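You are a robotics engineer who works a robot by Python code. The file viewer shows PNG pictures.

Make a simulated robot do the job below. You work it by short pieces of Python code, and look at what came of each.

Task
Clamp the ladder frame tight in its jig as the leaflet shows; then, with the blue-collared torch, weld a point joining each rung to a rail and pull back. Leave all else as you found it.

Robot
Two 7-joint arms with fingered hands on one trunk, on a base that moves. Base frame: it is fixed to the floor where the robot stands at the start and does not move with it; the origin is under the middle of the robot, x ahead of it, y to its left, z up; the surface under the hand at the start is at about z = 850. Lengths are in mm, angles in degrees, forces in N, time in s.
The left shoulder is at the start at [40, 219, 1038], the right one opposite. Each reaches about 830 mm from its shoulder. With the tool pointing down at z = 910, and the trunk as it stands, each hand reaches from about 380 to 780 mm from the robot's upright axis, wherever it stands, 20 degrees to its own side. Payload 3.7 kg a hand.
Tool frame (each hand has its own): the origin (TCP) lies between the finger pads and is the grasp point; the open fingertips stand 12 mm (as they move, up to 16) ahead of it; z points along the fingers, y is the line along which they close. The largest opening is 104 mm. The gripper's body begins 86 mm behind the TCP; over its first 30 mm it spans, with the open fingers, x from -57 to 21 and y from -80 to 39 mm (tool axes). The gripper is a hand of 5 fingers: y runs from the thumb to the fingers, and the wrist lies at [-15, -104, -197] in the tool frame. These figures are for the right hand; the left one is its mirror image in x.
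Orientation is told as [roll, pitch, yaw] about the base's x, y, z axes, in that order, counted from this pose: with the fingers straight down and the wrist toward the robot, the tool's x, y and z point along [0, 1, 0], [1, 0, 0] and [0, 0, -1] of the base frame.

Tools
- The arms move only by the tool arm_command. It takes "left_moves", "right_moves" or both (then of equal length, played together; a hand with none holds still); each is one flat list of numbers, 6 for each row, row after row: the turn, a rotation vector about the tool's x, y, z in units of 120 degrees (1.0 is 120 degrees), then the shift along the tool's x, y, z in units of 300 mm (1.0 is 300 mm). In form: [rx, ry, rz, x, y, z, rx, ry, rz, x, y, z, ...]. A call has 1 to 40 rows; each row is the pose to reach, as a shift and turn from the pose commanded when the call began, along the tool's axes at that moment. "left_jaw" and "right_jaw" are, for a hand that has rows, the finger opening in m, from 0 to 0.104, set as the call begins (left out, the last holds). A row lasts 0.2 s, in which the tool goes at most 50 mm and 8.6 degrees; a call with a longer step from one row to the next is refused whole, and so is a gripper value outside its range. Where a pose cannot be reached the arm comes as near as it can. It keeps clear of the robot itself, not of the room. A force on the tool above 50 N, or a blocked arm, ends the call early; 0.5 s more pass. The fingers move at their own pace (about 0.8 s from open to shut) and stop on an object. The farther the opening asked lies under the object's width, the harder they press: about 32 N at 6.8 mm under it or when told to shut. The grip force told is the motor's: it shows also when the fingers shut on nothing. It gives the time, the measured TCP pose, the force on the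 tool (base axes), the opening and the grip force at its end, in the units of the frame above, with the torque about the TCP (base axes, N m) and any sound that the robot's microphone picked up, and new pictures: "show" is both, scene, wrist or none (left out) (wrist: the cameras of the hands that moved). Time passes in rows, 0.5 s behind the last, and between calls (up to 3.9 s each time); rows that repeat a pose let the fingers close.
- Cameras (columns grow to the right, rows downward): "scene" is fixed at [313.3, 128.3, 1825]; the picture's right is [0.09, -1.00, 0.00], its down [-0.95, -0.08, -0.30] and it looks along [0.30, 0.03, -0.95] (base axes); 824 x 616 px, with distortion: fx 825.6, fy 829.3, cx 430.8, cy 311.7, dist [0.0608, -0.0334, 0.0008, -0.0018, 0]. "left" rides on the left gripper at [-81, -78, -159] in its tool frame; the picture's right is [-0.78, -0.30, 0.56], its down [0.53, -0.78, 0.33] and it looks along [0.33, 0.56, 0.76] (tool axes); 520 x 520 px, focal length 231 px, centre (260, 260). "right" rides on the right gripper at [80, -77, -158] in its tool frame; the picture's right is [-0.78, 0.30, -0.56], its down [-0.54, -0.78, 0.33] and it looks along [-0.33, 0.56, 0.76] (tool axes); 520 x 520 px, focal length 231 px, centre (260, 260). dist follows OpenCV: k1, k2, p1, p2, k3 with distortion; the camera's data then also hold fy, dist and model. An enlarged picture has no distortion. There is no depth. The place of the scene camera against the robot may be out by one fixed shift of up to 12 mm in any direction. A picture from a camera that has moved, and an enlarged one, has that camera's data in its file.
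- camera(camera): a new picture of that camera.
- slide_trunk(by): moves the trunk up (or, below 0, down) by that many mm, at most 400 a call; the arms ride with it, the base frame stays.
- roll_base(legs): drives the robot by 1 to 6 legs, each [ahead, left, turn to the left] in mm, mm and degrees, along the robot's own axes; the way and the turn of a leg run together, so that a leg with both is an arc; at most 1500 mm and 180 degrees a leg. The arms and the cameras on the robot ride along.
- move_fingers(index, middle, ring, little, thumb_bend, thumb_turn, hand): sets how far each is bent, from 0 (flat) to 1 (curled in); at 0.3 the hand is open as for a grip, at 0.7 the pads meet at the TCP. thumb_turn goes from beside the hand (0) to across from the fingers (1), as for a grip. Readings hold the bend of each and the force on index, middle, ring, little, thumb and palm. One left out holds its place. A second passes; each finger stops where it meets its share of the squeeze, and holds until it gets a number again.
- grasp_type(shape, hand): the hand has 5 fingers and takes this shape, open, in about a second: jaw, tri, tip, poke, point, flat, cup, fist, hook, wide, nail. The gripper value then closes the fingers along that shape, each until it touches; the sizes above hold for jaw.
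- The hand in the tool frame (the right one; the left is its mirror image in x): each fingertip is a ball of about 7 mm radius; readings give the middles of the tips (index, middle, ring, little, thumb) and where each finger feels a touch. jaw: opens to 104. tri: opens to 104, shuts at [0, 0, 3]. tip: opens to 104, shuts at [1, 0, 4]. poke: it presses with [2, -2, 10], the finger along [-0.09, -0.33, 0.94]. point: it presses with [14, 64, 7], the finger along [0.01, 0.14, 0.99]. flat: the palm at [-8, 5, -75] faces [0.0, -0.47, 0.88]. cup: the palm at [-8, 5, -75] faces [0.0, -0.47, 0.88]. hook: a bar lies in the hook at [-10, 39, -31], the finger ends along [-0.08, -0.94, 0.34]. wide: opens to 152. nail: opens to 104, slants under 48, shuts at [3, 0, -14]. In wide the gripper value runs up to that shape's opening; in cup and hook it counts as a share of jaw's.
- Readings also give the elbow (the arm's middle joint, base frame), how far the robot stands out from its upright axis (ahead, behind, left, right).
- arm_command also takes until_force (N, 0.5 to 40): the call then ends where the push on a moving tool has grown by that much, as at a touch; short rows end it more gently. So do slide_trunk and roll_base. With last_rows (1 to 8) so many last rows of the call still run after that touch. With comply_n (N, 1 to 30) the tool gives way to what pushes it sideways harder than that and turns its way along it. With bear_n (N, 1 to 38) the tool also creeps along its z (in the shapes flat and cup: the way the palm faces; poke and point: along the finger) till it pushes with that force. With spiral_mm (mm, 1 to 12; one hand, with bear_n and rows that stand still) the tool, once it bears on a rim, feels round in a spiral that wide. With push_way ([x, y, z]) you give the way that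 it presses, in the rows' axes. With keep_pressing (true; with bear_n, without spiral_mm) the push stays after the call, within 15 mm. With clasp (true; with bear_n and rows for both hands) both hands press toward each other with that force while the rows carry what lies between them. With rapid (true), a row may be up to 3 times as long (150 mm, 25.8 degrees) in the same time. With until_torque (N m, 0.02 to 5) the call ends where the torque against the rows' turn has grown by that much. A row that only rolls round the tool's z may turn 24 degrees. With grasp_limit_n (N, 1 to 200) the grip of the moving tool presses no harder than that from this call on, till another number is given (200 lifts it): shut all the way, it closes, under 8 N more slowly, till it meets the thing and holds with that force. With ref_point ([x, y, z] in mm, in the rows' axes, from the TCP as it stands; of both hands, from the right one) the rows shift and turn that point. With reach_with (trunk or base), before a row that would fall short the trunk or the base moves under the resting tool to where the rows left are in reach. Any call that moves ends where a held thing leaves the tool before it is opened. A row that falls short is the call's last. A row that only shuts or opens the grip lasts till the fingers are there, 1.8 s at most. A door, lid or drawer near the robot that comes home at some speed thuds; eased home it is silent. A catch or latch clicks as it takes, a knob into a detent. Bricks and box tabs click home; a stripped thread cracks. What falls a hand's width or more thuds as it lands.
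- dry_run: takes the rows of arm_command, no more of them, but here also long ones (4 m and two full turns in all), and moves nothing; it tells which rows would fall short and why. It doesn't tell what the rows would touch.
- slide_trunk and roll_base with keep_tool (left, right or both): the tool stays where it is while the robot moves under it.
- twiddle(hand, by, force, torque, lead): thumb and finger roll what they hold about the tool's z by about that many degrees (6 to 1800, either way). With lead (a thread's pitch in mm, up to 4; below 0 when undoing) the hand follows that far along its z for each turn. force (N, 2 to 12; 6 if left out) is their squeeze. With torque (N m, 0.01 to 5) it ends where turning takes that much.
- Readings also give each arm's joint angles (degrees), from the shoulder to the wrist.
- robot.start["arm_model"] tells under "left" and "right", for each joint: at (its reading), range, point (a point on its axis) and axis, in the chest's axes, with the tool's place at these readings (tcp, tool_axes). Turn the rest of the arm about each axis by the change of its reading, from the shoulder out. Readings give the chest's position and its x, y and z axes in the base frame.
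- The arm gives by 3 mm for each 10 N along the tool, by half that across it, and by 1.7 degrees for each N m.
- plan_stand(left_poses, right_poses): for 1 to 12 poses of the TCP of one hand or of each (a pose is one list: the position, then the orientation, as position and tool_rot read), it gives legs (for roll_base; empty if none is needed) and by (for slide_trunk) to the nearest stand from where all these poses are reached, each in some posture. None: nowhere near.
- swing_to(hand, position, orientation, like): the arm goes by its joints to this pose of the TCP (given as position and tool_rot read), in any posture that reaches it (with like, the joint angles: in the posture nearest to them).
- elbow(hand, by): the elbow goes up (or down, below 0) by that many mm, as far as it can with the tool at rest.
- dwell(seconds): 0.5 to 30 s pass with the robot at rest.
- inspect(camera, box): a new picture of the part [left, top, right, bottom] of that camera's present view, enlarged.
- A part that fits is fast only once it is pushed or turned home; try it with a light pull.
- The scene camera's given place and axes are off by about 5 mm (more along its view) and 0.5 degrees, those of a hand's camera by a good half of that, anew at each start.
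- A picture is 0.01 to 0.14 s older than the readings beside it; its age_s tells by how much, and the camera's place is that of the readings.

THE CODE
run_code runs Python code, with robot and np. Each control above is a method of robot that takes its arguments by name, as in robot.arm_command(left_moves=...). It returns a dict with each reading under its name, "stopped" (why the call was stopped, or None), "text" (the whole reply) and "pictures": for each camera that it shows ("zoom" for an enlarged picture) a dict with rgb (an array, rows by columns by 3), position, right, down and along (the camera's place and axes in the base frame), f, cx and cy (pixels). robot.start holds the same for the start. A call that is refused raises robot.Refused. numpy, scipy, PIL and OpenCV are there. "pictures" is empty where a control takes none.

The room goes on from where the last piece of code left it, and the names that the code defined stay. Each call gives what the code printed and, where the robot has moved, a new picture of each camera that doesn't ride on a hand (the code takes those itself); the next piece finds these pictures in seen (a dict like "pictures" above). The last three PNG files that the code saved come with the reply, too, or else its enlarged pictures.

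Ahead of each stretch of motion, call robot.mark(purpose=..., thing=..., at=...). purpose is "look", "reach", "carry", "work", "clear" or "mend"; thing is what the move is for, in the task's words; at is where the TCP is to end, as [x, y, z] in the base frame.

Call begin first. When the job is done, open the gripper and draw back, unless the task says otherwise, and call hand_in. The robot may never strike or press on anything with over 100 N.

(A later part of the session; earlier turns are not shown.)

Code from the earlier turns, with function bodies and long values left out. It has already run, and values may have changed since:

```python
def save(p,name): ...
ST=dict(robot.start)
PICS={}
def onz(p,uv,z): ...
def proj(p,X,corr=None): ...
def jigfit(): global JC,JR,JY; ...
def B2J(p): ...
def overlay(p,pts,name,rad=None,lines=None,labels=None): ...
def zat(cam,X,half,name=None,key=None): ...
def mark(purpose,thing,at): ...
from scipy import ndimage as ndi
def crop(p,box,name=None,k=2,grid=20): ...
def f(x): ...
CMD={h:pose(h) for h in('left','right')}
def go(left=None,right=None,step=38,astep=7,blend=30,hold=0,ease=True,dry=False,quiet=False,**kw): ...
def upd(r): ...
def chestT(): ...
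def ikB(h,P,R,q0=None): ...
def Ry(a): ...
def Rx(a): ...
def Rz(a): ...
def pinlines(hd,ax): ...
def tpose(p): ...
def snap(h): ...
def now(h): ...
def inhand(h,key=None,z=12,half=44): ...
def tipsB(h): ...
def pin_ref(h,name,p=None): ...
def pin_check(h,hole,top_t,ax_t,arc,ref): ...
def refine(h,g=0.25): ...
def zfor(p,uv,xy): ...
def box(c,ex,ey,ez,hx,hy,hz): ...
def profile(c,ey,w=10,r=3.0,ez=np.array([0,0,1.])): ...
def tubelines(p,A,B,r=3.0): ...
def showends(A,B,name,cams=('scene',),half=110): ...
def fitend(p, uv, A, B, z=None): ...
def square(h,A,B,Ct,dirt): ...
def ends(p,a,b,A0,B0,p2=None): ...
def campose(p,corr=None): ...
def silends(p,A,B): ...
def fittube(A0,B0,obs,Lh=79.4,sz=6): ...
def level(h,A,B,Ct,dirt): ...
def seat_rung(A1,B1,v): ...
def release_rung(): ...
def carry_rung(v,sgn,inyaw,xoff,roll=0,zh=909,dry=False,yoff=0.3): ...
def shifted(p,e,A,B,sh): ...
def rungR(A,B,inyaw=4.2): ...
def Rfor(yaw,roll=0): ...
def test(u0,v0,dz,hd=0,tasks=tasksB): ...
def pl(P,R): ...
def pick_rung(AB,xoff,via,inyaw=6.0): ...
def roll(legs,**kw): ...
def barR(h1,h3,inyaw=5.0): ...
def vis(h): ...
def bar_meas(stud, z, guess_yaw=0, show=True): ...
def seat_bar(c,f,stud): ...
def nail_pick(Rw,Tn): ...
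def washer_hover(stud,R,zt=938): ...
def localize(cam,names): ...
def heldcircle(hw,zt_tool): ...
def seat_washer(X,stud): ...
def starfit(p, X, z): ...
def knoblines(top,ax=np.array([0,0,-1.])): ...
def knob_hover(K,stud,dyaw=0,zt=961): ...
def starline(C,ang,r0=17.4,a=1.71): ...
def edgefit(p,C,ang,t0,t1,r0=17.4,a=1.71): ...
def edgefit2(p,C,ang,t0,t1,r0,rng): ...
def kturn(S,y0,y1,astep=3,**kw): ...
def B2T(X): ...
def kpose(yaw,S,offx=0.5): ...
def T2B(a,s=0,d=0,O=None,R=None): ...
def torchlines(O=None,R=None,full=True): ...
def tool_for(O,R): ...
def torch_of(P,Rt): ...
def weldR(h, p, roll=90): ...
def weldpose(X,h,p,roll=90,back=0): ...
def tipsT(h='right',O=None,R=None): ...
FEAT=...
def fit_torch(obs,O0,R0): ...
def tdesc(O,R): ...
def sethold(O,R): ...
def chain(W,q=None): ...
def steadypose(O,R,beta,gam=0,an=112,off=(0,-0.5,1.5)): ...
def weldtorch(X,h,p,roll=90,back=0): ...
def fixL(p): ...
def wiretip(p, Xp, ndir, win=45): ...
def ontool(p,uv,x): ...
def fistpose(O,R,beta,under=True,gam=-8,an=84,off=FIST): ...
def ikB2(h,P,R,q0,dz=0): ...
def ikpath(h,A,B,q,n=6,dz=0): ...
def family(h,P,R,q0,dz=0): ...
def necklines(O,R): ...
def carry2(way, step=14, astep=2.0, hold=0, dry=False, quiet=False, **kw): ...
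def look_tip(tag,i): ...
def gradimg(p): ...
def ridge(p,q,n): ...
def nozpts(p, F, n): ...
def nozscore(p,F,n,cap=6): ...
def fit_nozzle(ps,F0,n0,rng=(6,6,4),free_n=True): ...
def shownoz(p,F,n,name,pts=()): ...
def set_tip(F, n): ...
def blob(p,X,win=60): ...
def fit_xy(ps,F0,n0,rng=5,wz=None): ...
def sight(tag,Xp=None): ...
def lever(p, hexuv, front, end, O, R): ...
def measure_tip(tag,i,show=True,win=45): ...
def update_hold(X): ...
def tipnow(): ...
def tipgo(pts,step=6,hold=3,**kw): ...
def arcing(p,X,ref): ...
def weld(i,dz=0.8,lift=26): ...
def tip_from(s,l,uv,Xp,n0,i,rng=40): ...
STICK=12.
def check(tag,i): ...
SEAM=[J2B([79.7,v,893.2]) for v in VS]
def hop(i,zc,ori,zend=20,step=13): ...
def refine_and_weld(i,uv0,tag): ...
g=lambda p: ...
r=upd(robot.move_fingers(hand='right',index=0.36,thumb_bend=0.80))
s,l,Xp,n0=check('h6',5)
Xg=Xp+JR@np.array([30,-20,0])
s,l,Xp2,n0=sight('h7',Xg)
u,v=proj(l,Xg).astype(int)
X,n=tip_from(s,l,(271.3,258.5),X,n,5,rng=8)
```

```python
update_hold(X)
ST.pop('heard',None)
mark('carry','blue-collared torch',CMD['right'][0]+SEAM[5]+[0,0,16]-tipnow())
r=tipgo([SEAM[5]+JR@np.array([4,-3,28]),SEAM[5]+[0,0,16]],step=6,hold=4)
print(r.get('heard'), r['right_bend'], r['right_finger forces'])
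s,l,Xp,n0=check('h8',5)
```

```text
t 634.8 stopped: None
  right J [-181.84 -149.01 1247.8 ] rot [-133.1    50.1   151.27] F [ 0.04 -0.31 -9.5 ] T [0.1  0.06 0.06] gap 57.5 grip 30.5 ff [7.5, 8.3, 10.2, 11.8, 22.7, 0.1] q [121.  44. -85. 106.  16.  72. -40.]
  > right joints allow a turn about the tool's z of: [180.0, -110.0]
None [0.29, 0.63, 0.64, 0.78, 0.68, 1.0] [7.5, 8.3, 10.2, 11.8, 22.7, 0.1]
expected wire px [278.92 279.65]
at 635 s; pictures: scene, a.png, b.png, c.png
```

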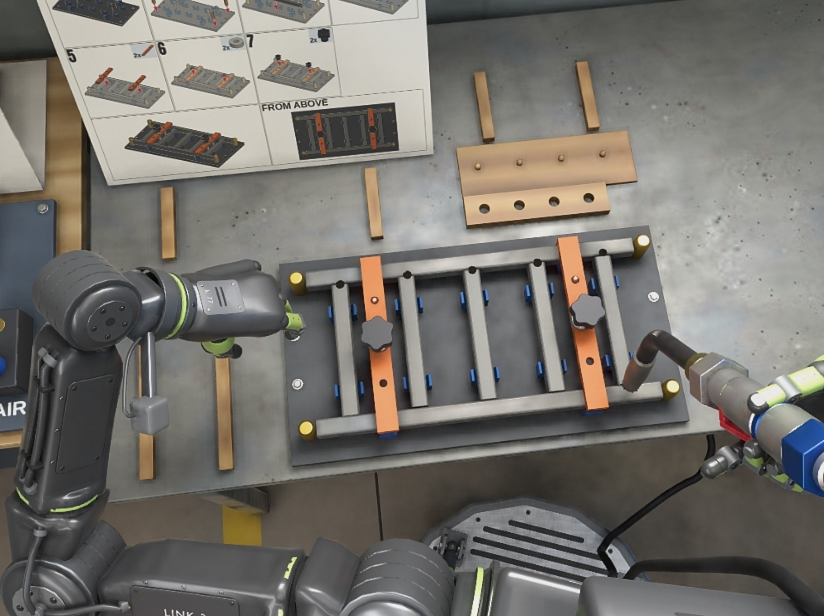

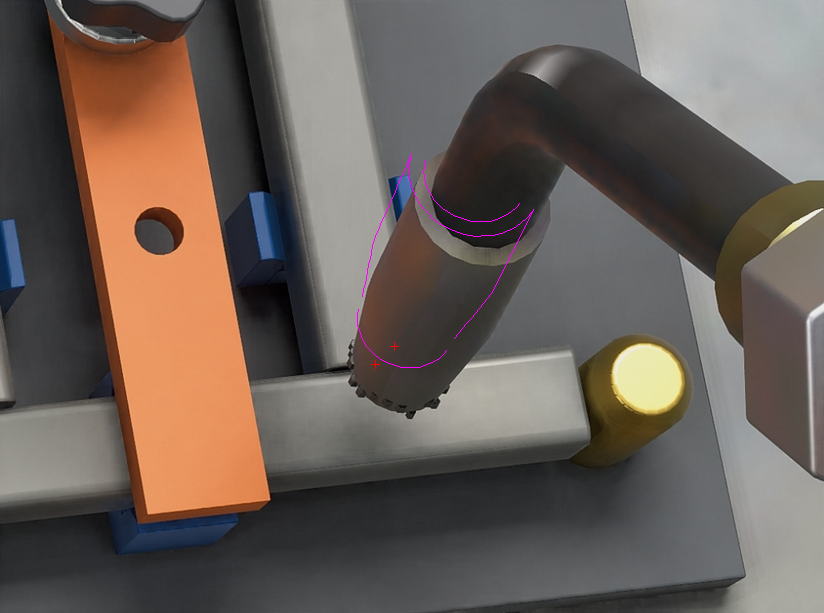

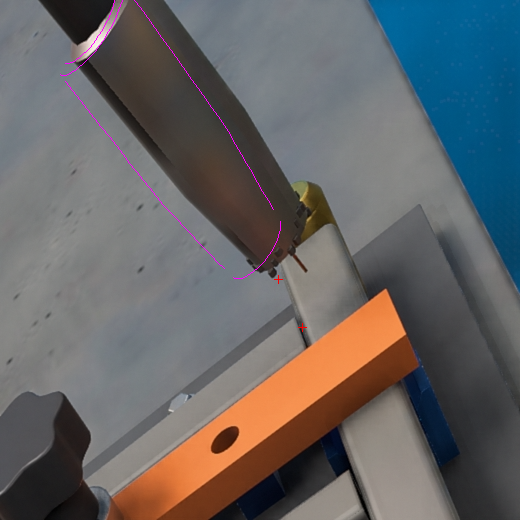

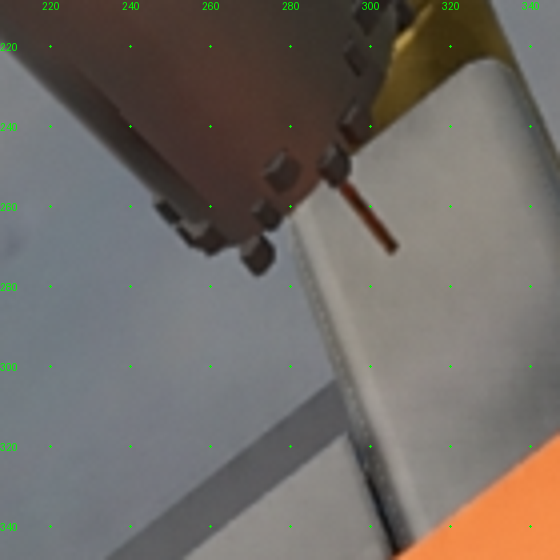

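```python
X,n=tip_from(s,l,(305.8,270.8),Xp,n,5,rng=20)
```

```text
tip [ -87.55 -157.06  908.06] to seam [-7.65  3.34 14.86] score 20.8 dir [-0.19  0.01 -0.98]
at 635 s; pictures: a.png, b.png
```

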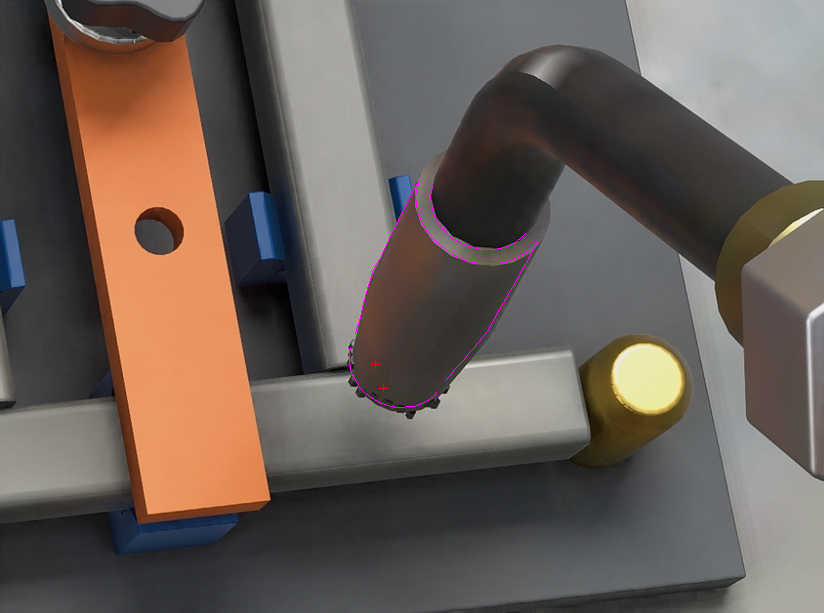

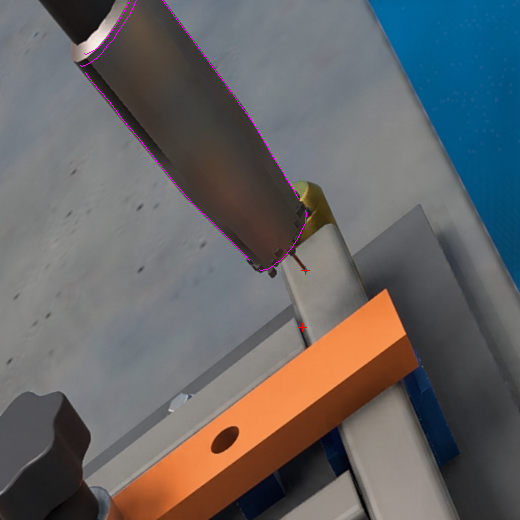

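```python
update_hold(X)
mark('carry','blue-collared torch',CMD['right'][0]+SEAM[5]+[0,0,14]-tipnow())
r=tipgo([SEAM[5]+JR@np.array([0.5,0,14])],step=4,hold=4)
print(r.get('heard'), r['right_bend'], r['right_finger forces'])
s,l,Xp,n0=check('h9',5)
```

```text
t 637.3 stopped: None
  right J [-173.61 -152.67 1246.6 ] rot [-133.2    50.4   151.17] F [ 0.7  -0.56 -9.8 ] T [ 0.07 -0.01  0.01] gap 57.5 grip 30.5 ff [6.6, 8.6, 10.8, 11.9, 22.3, 0.0] q [121.  44. -86. 104.  16.  73. -41.]
  > right joints allow a turn about the tool's z of: [190.0, -110.0]
None [0.29, 0.63, 0.64, 0.78, 0.68, 1.0] [6.6, 8.6, 10.8, 11.9, 22.3, 0.0]
expected wire px [280.5  280.99]
at 637 s; pictures: scene, a.png, b.png, c.png
```

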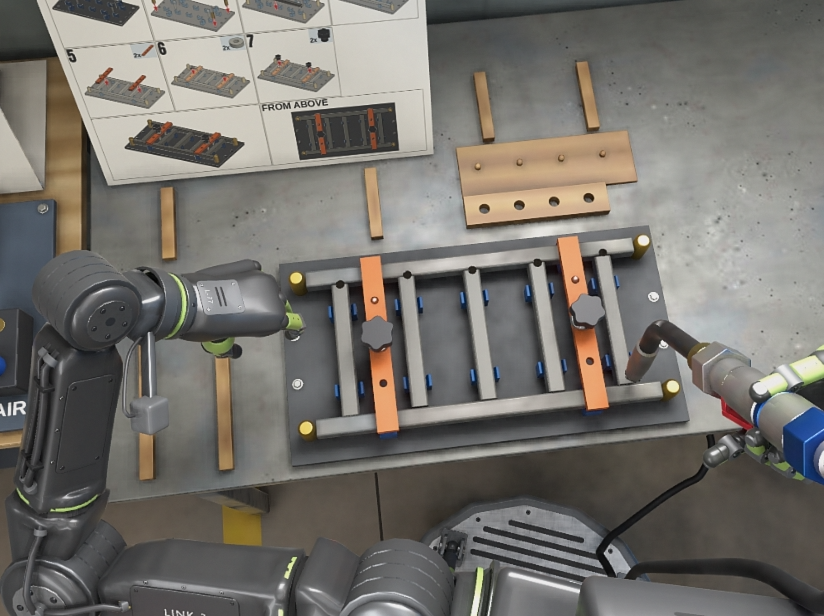

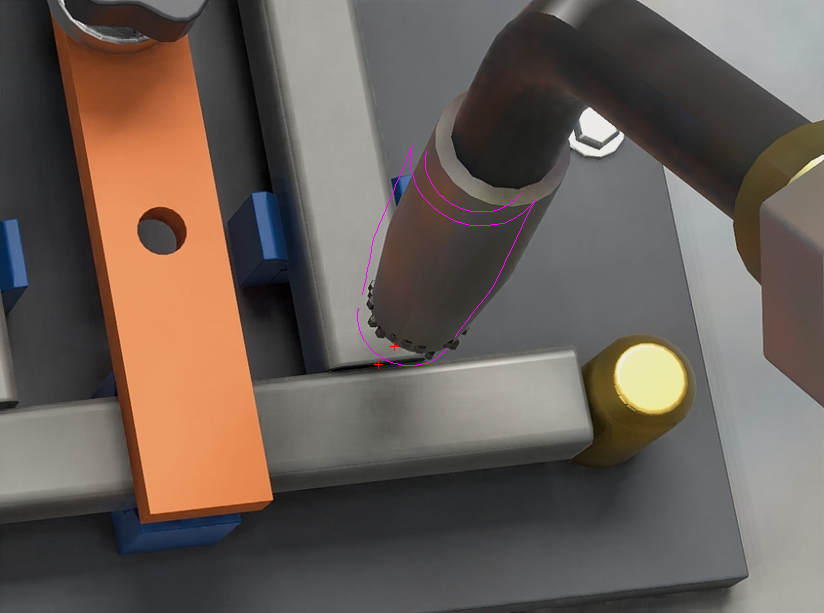

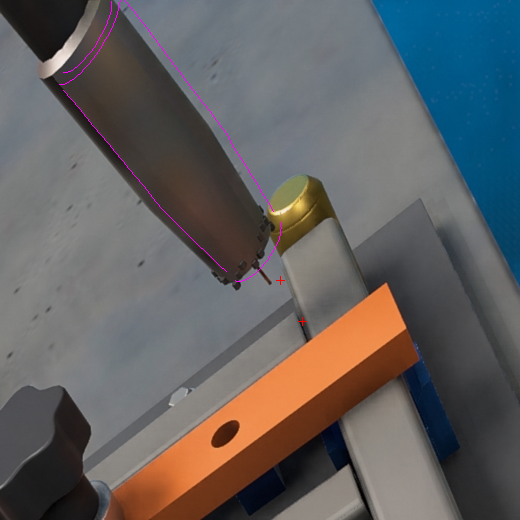

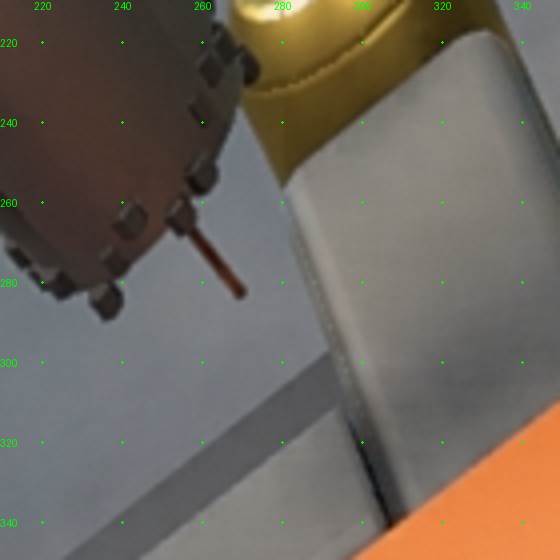

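```python
X,n=tip_from(s,l,(270,283),Xp,n,5,rng=12)
for k in range(3):
    s2,l2,_,_=sight('h9b')
    try: print(k, wiretip(l2,X,n))
    except Exception as e: print(e)
u,v=proj(l2,X).astype(int); crop(l2,[u-70,v-70,u+70,v+70],'c.png',4); print(proj(l2,X))
```

```text
tip [ -76.5  -162.19  907.74] to seam [ 3.4  -1.79 14.54] score 21.2 dir [-0.18  0.01 -0.98]
0 (array([270.6 , 284.55]), np.float64(23.214523466683147))
1 (array([270.68, 283.85]), np.float64(24.248698241458037))
2 (array([270.68, 283.85]), np.float64(24.232060998125867))
[270. 283.]
at 637 s; pictures: a.png, b.png, c.png
```

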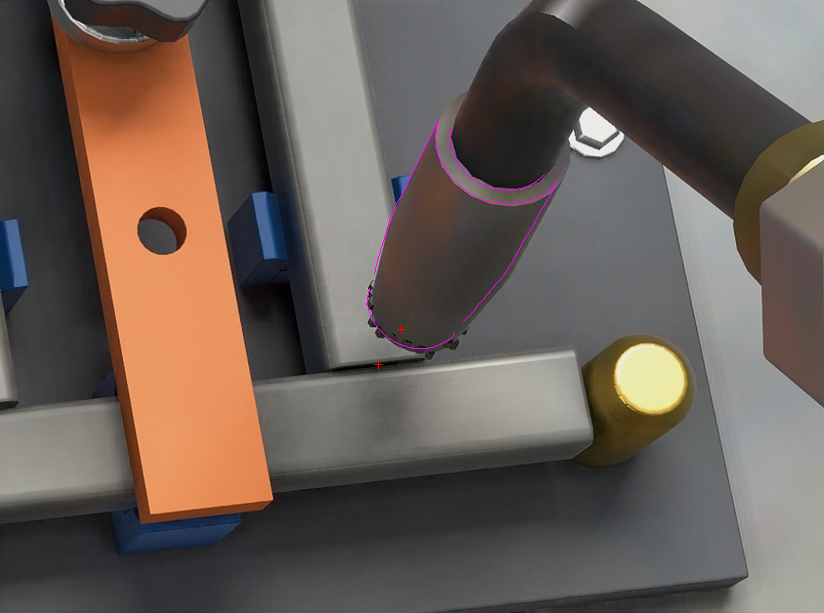

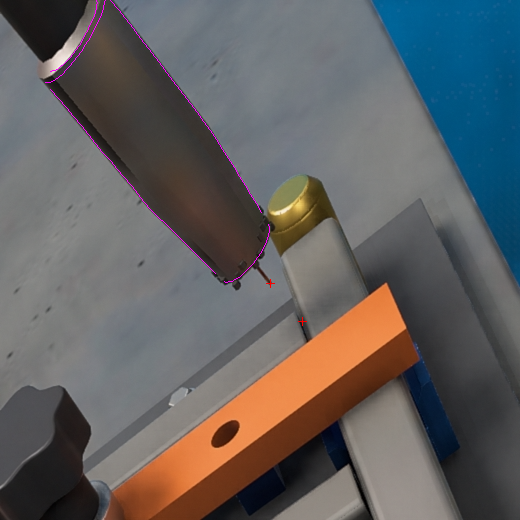

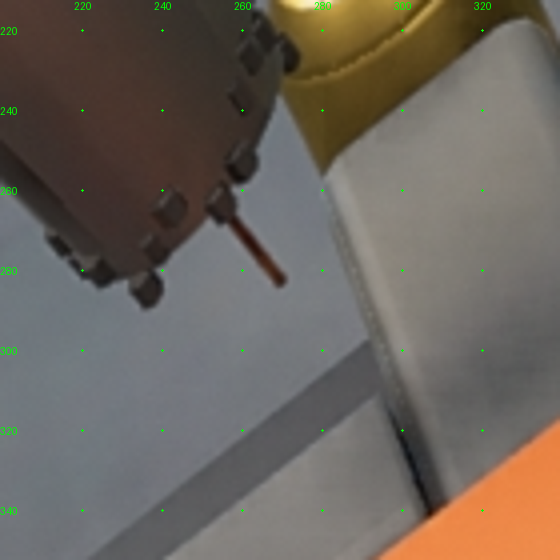

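```python
update_hold(X+JR@np.array([-1.2,0.6,0]))
ok,lw=weld(5,dz=1.0,lift=40)
print(ok, ST['right_finger forces'], ST.get('heard'))
save(lw['rgb'],'b.png') if False else None
import cv2
cv2.imwrite('b.png',lw['rgb'][:,:,::-1])
s=zat('scene',SEAM[5],45,None,'S_w6'); cv2.imwrite('a.png',s['rgb'][:,:,::-1])
l=fixL(zat('left',SEAM[5],35,None,'L_w6b')); cv2.imwrite('c.png',l['rgb'][:,:,::-1])
```

```text
t 638.8 stopped: None
  right J [-175.5  -151.46 1234.5 ] rot [-132.8    50.6   151.57] F [ 0.72 -0.97 -6.1 ] T [0.09 0.08 0.04] gap 57.7 grip 29.8 ff [6.4, 8.2, 10.2, 12.3, 22.8, 0.0] q [120.  44. -87. 106.  15.  72. -42.]
  > right joints allow a turn about the tool's z of: [180.0, -100.0]
arc? (0.2372448979591837, 58.772959183673464)
t 641.9 stopped: None
  right J [-176.31 -151.9  1272.9 ] rot [-133.     51.    151.37] F [ -0.05  -0.71 -11.7 ] T [ 0.09 -0.22  0.03] gap 57.8 grip 29.7 ff [5.0, 9.2, 11.8, 12.8, 21.5, 0.1] q [123.  42. -85. 100.  17.  74. -38.]
  > right joints allow a turn about the tool's z of: [200.0, -130.0]
arc from about 638.3 lifted by 641.9
True [5.0, 9.2, 11.8, 12.8, 21.5, 0.1] None
at 642 s; pictures: scene, b.png, a.png, c.png
```

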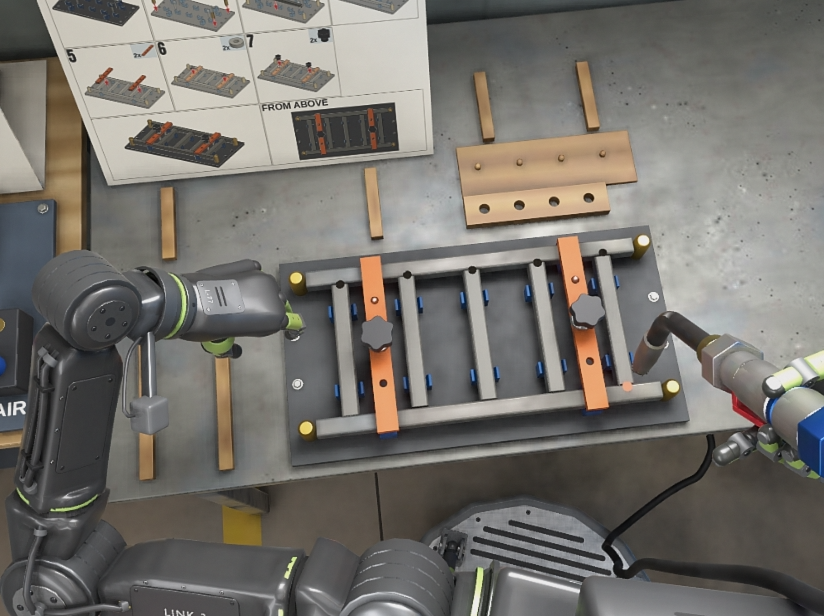

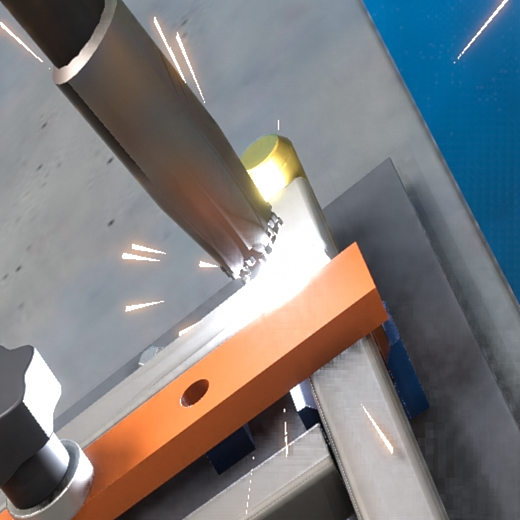

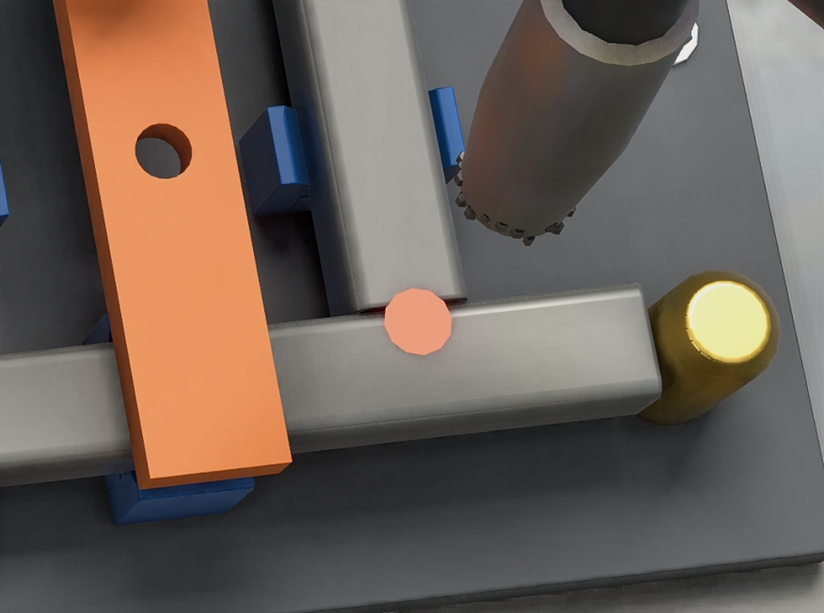

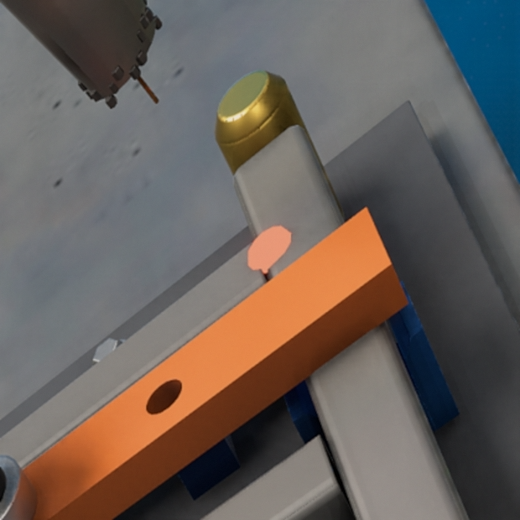

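```python
mark('clear','blue-collared torch',CMD['right'][0])
ST.pop('heard',None)
r=upd(robot.move_fingers(hand='right',index=0.12))
print(r.get('heard'), r['right_bend'], r['right_finger forces'], r.get('right_touch'), r['right_fingertips'])
O,R=torch_of(*CMD['right'])
print(B2J(O)); 
print(FEAT)
```

```text
None [0.18, 0.62, 0.63, 0.78, 0.69, 1.0] [2.3, 10.5, 12.9, 12.6, 18.4, 0.1] [[15.0, 43.3, -42.6], [-13.8, 12.7, 3.6], [-31.3, 10.5, 1.7], [-35.0, -8.9, -19.6], [-0.8, -13.8, -6.4]] [[12.7, 75.5, -5.1], [-14.0, 14.7, 4.4], [-33.3, 14.4, 2.2], [-39.4, -6.9, -25.2], [0.4, -12.0, 3.2]]
[-133.64 -159.16 1192.5 ]
{'hexFL': [11.3, -11.4, -19.8], 'hexFR': [11.3, 11.4, -19.8], 'hexBL': [-11.3, -11.4, -19.8], 'hexBR': [-11.3, 11.4, -19.8], 'hexFLm': [11.3, -22.8, 0], 'hexBLm': [-11.3, -22.8, 0], 'hexFRm': [11.3, 22.8, 0], 'hexBRm': [-11.3, 22.8, 0], 'wire': array([248.18,  89.51,   0.  ]), 'nozb': array([184.4,  32.6,   0. ]), 'nozf': array([239.22,  81.53,   0.  ]), 'levF': [-16.5, 30, -7], 'levBo': [-71, 30, -7], 'levBb': [-71.5, 24.8, 6.5], 'levBi': [-71.5, 24.8, -7], 'bFL': [-143, -11.2, -19.8], 'bFR': [-143, 11.2, -19.8], 'bFLm': [-143, -22.6, 0], 'hexFLb': [11.3, -11.4, 19.8], 'hexBLb': [-11.3, -11.4, 19.8], 'hexFRb': [11.3, 11.4, 19.8], 'hexBRb': [-11.3, 11.4, 19.8]}
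at 643 s; pictures: scene
```

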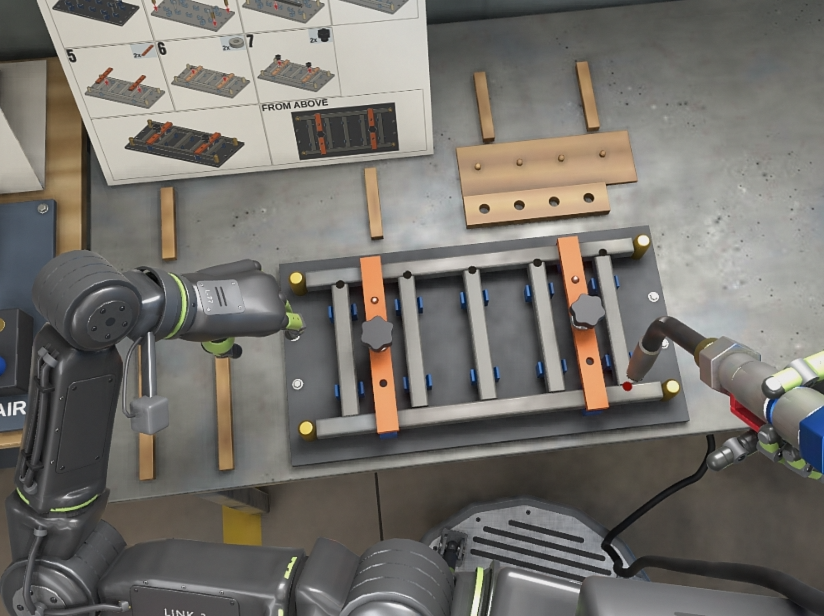

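```python
print(r['text'][-900:])
O,R=torch_of(*CMD['right'])
s=zat('scene',O-30*R[:,0],95,None,'S_t1'); overlay(s,[],'a.png',lines=torchlines(O,R))
cv2.imwrite('b.png',s['rgb'][:,:,::-1])
p=snap('right'); cv2.imwrite('c.png',cv2.resize(p['rgb'],None,fx=1.6,fy=1.6)[:,:,::-1])
```

```text
-133.1, 50.8, 163.2]
right_force: [-0.8, -0.4, -11.3]
right_mean force: [0.37, 0.12, -11.05]
right_ft_torque: [0.1, -0.23, 0.02]
right_finger_gap: 73.2
right_grip_force: 27.9
right_shape: fingers
right_bend: [0.18, 0.62, 0.63, 0.78, 0.69, 1.0]
right_finger forces: [2.3, 10.5, 12.9, 12.6, 18.4, 0.1]
right_fingertips: [[12.7, 75.5, -5.1], [-14.0, 14.7, 4.4], [-33.3, 14.4, 2.2], [-39.4, -6.9, -25.2], [0.4, -12.0, 3.2]]
right_touch: [[15.0, 43.3, -42.6], [-13.8, 12.7, 3.6], [-31.3, 10.5, 1.7], [-35.0, -8.9, -19.6], [-0.8, -13.8, -6.4]]
right_joint angles: [123.3, 42.2, -85.1, 100.5, 16.8, 74.2, -38.2]
right_elbow: [387.7, -511.2, 1163.9]
trunk travel left (down, up): [-262.0, 210.0]
robot x, y, heading: [201.0, -67.5, -8.2]
stands out: [437.0, 415.0, 595.0, 483.0]
chest position: [202.6, -61.8, 1023.6]
chest axes: [[0.9899, -0.1415, -0.0006], [0.1415, 0.9899, -0.0012], [0.0007, 0.0011, 1.0]]
at 647 s; pictures: a.png, b.png, c.png
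```

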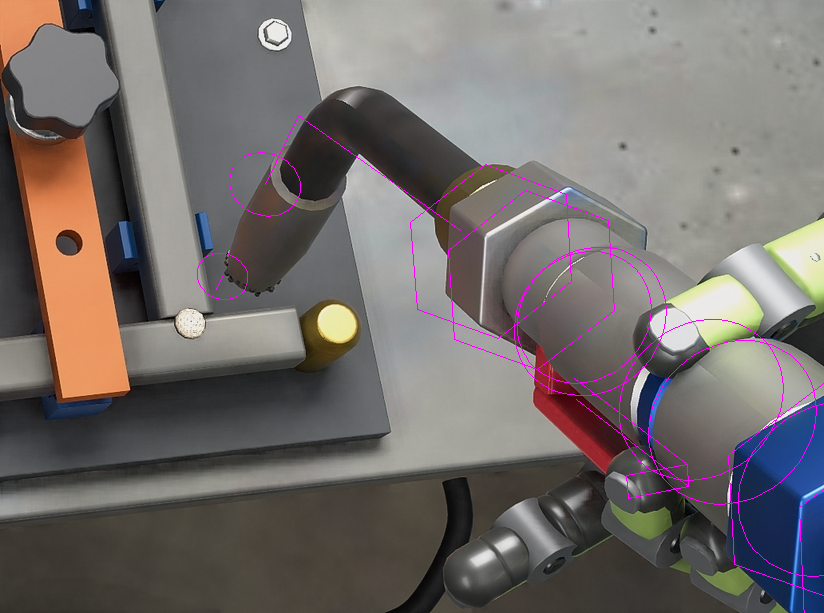

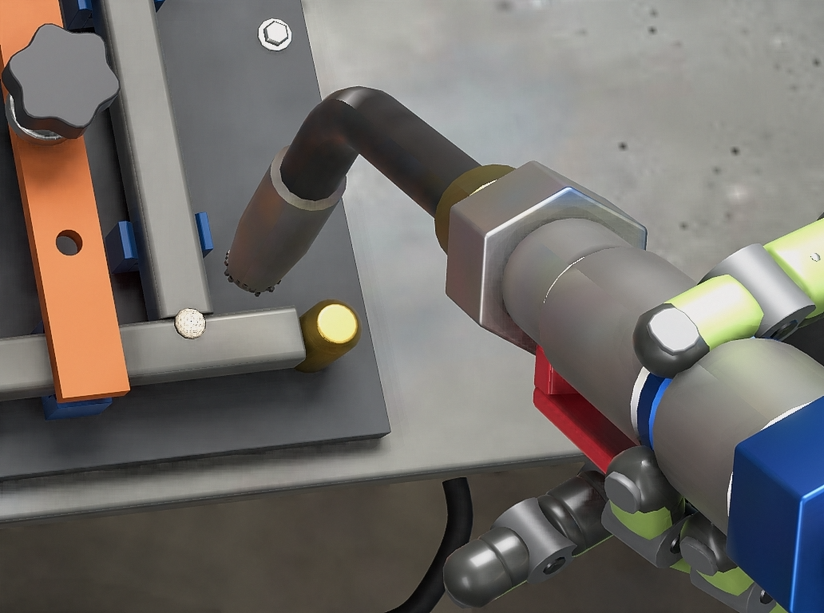

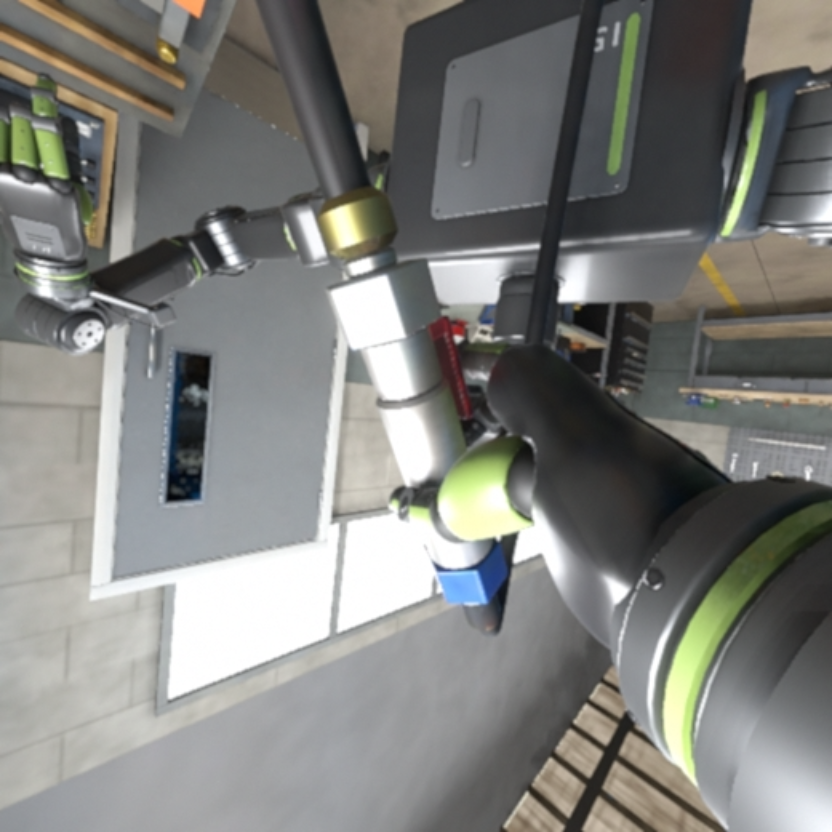

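```python
ims=[]
for i in range(6):
    s=zat('scene',SEAM[i],14,None,'S_b%d'%i); ims.append(cv2.resize(s['rgb'],(412,308)))
im=np.vstack([np.hstack(ims[:3]),np.hstack(ims[3:])]); cv2.imwrite('a.png',im[:,:,::-1])
ims=[]
for i in range(6):
    try:
        s=zat('left',SEAM[i],16,None,'L_b%d'%i); ims.append(cv2.resize(s['rgb'],(400,400)))
    except Exception as e:
        print(i,e); ims.append(np.zeros((400,400,3),np.uint8))
im=np.vstack([np.hstack(ims[:3]),np.hstack(ims[3:])]); cv2.imwrite('b.png',im[:,:,::-1])
p=snap('scene'); cv2.imwrite('c.png',p['rgb'][:,:,::-1])
```

```text
at 647 s; pictures: a.png, b.png, c.png
```

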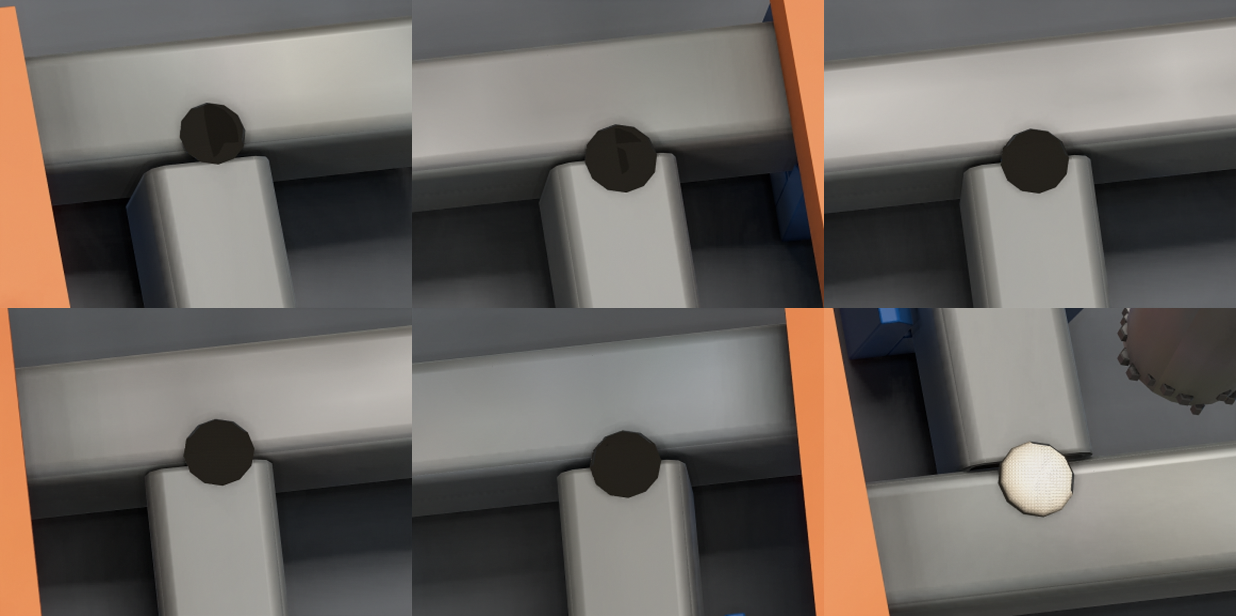

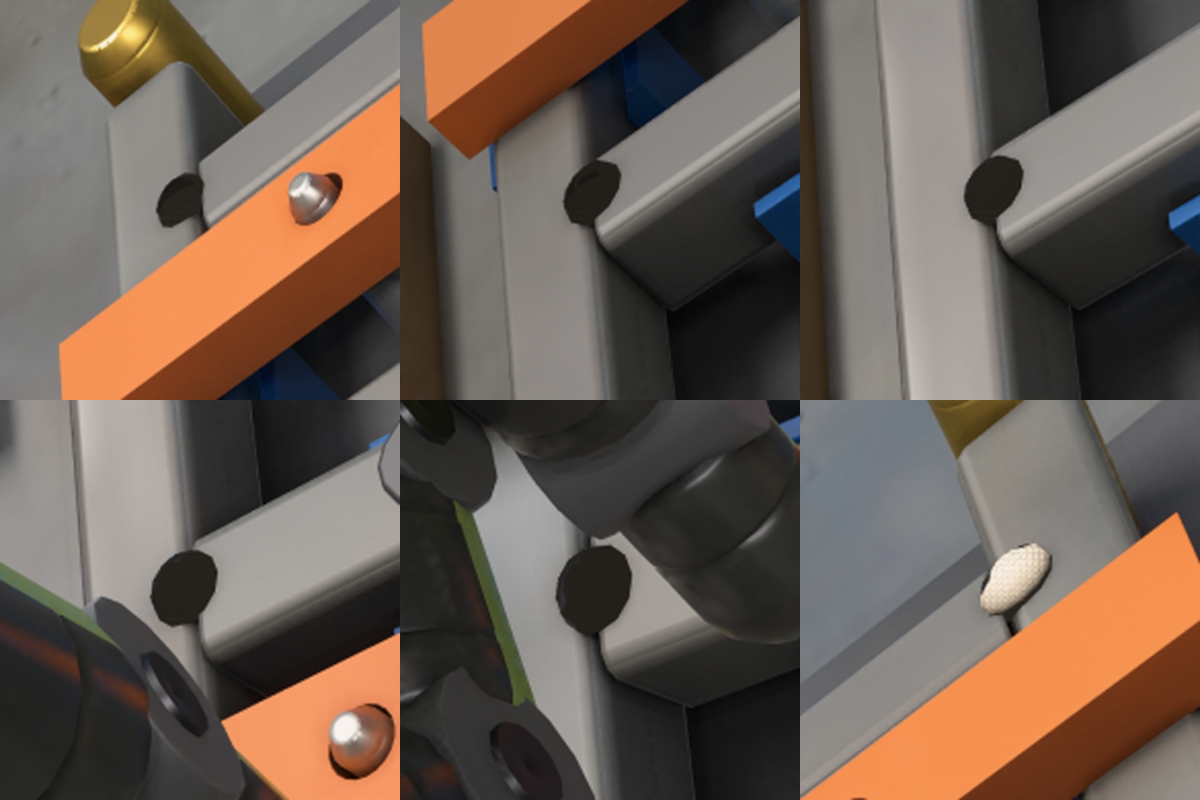

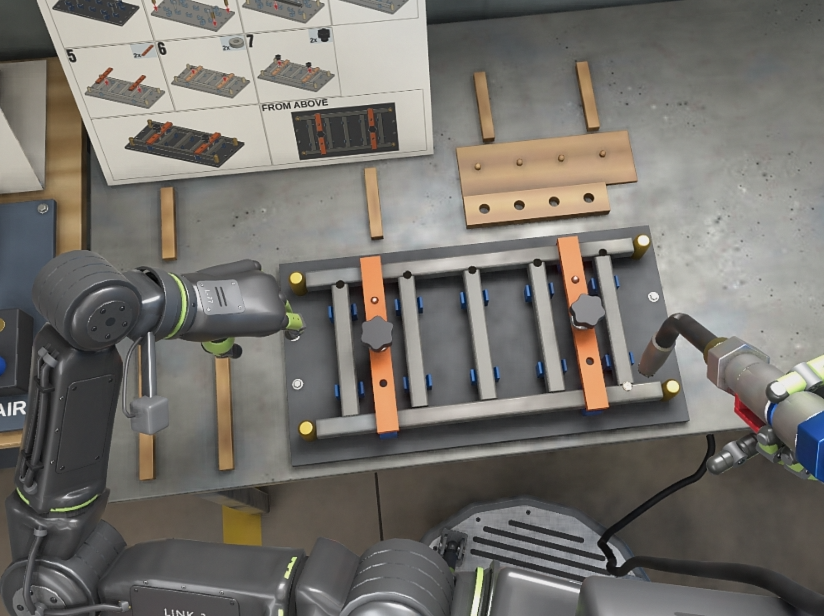

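```python
ks=list(PICS.keys())
p=PICS[ks[-1]]
def tile(keys,n,w=400):
    ims=[]
    for k in keys:
        a=PICS[k]['rgb']; h=a.shape[0]; x0=(a.shape[1]-h)//2; a=cv2.resize(a[:,x0:x0+h].astype(np.uint8),(w,w)).copy(); cv2.putText(a,k,(5,20),0,0.7,(255,255,0),2); ims.append(a)
    while len(ims)%n: ims.append(np.zeros((w,w,3),np.uint8))
    return np.vstack([np.hstack(ims[i:i+n]) for i in range(0,len(ims),n)])[:,:,::-1]
cv2.imwrite('a.png',tile(['L_w0','L_w1','L_w2','L_w3','L_w4','L_w5'],3))
cv2.imwrite('b.png',tile(['S_w0','S_p0','L_p0','S_p0b','S_r0','L_r0','S_h1','S_h1c','S_h1h','S_h2','S_h3','S_h3b','S_h4','S_h4b','J5_s0','S_h5'],4,340))
```

```text
at 647 s; pictures: a.png, b.png
```

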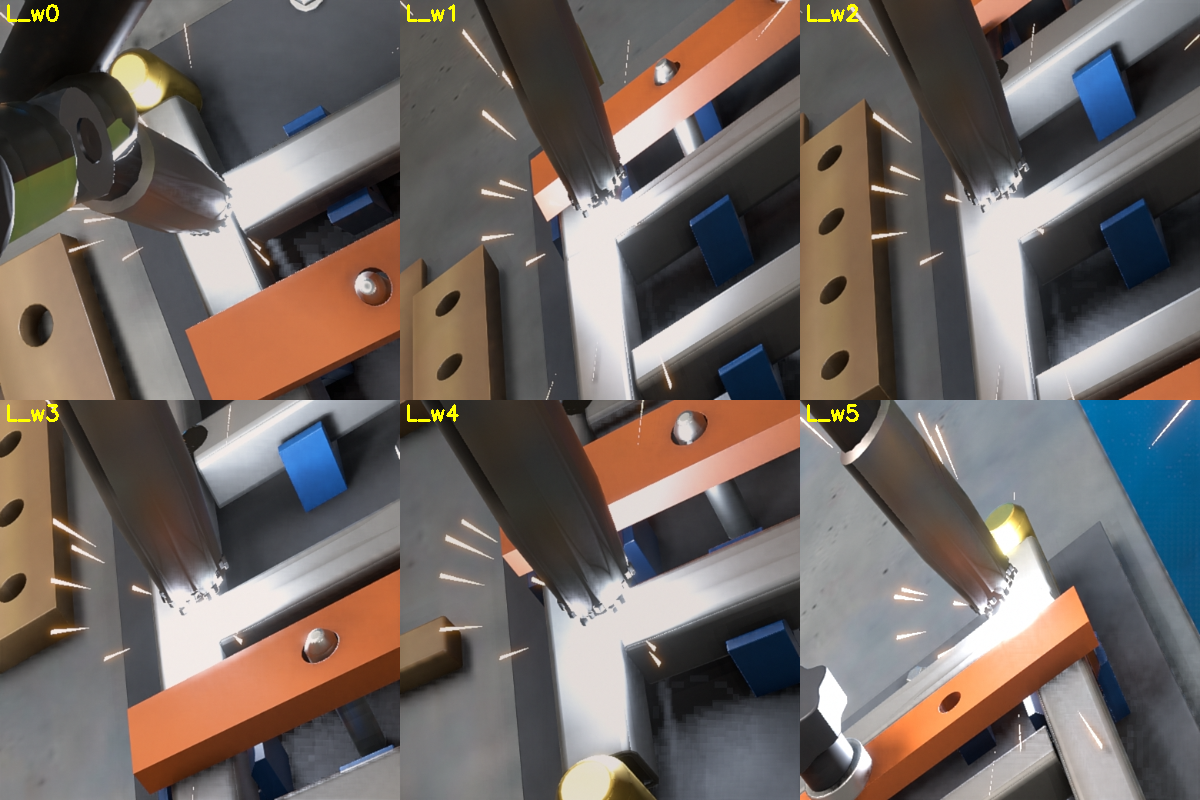

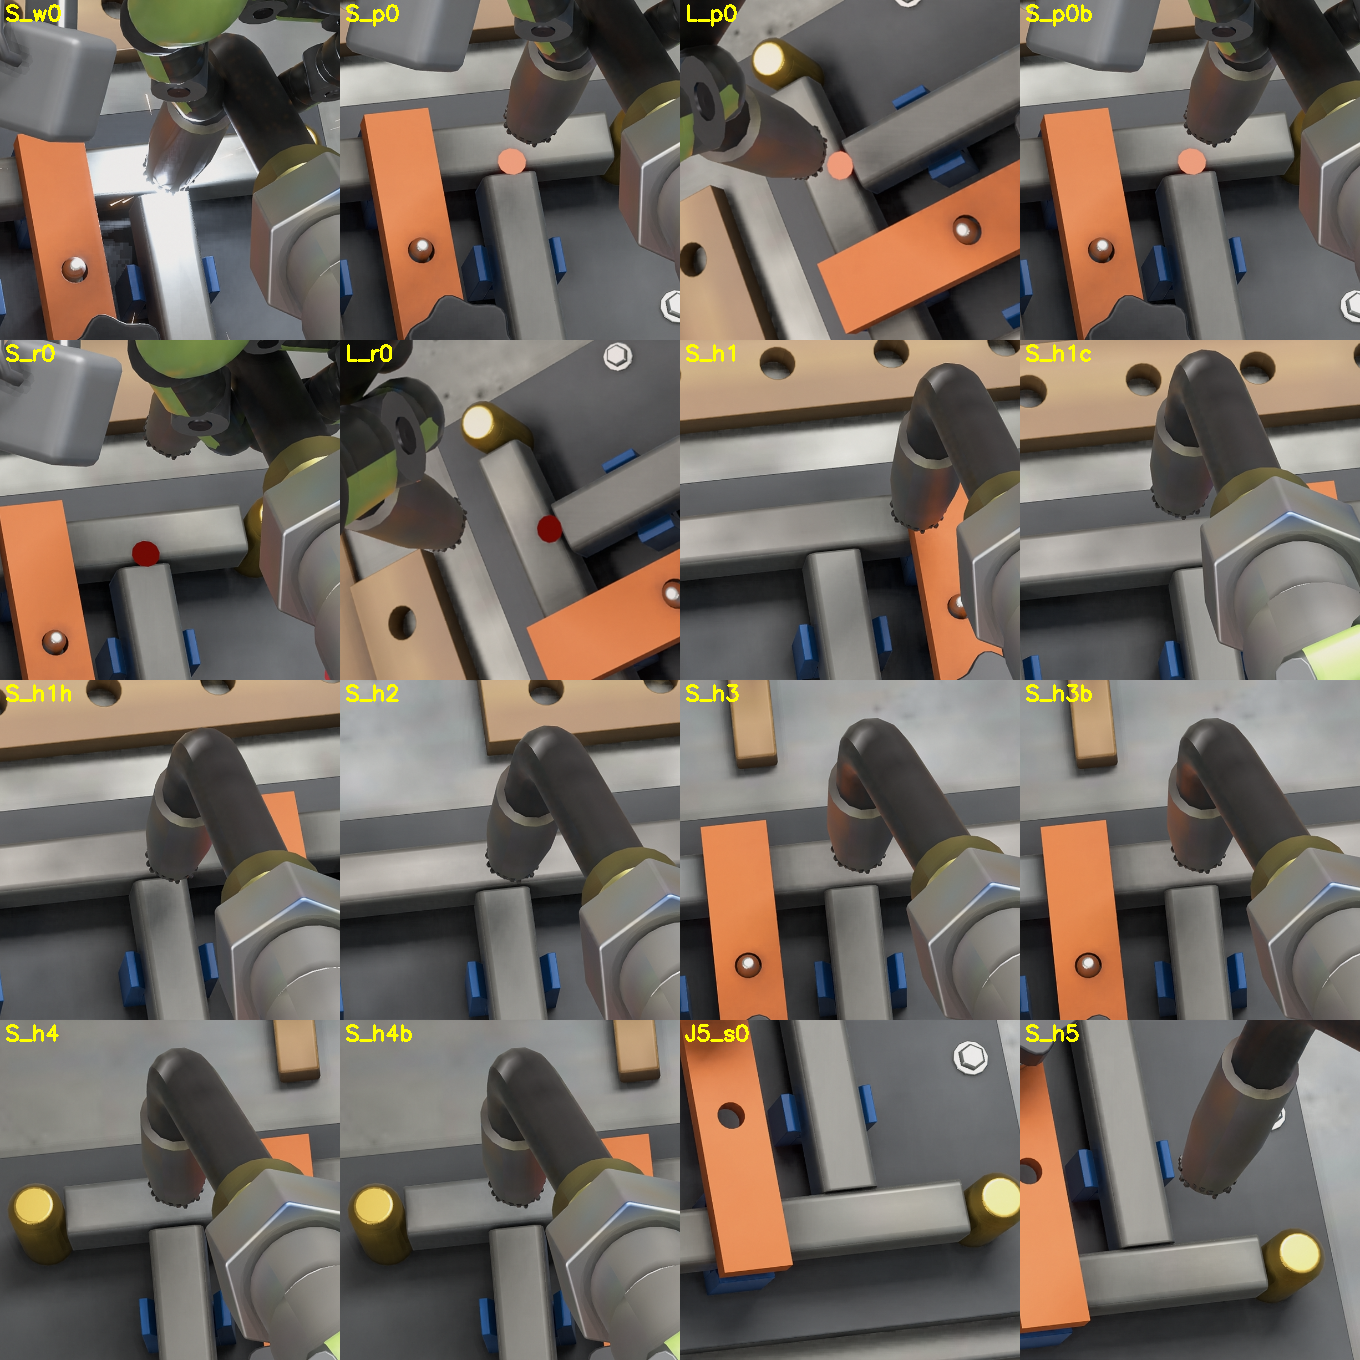

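```python
import linecache
ks=[k for k in linecache.cache if 'site-packages' not in k and '/lib/python' not in k]
for i in range(6):
    p=PICS['S_b%d'%i]; rgb=p['rgb'].astype(float); u,v=proj(p,SEAM[i]); yy,xx=np.indices(rgb.shape[:2])
    if i<5: m=(rgb.mean(2)<45)&(rgb[...,0]>=rgb[...,2]+1)
    else: m=(rgb.mean(2)>190)&(rgb[...,0]>rgb[...,2]+8)|(rgb.mean(2)>235)
    m&=np.hypot(xx-u,yy-v)<135
    m=ndi.binary_opening(ndi.binary_fill_holes(ndi.binary_closing(m,iterations=2)),structure=np.hypot(*np.indices((41,41))-20)<=20)
    lab,k=ndi.label(m); j=1+np.argmax([(lab==j).sum() for j in range(1,k+1)]); m=lab==j; c=np.array([xx[m].mean(),yy[m].mean()]); ev=np.sqrt(np.linalg.eigvalsh(np.cov(xx[m],yy[m])))*4
    o,R=campose(p); print(i,'diam',np.round(ev*((SEAM[i]-o)@R[:,2])/p['f'],2),'centre',B2J(onz(p,c,894)),'seam',B2J(SEAM[i]))
for k in ['S_p0','S_w6']:
    print(k,blob(PICS[k],SEAM[0 if k=='S_p0' else 5],60))
cv2.imwrite('a.png',tile(['L_h1','L_h1b','L_h1h','L_h2','L_h3','L_h3b','L_h4','L_h4b'],4,340))
cv2.imwrite('b.png',PICS['S_b5']['rgb'][:,:,::-1])
s=zat('left',SEAM[5],8,None,'L_b5z'); cv2.imwrite('c.png',s['rgb'][:,:,::-1])
```

```text
0 diam [ 9.31 10.24] centre [  83.17 -161.56  894.  ] seam [  79.7 -160.4  893.2]
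1 diam [10.19 11.23] centre [ 79.09 -80.41 894.  ] seam [ 79.7 -80.1 893.2]
2 diam [ 9.64 10.51] centre [ 78.56  -0.56 894.  ] seam [ 79.5  -0.  893.2]
3 diam [ 9.93 10.72] centre [ 81.07  78.14 894.  ] seam [ 80.1  80.1 893.2]
4 diam [ 9.98 10.84] centre [ 78.04 159.49 894.  ] seam [ 79.3 160.5 893.2]
5 diam [ 9.15 10.36] centre [ -82.56 -160.84  894.  ] seam [ -79.9 -160.4  893.2]
S_p0 (array([414.46, 290.67]), array([4.7 , 5.15]))
S_w6 (array([417.63, 321.06]), array([5.41, 5.83]))
at 647 s; pictures: a.png, b.png, c.png
```

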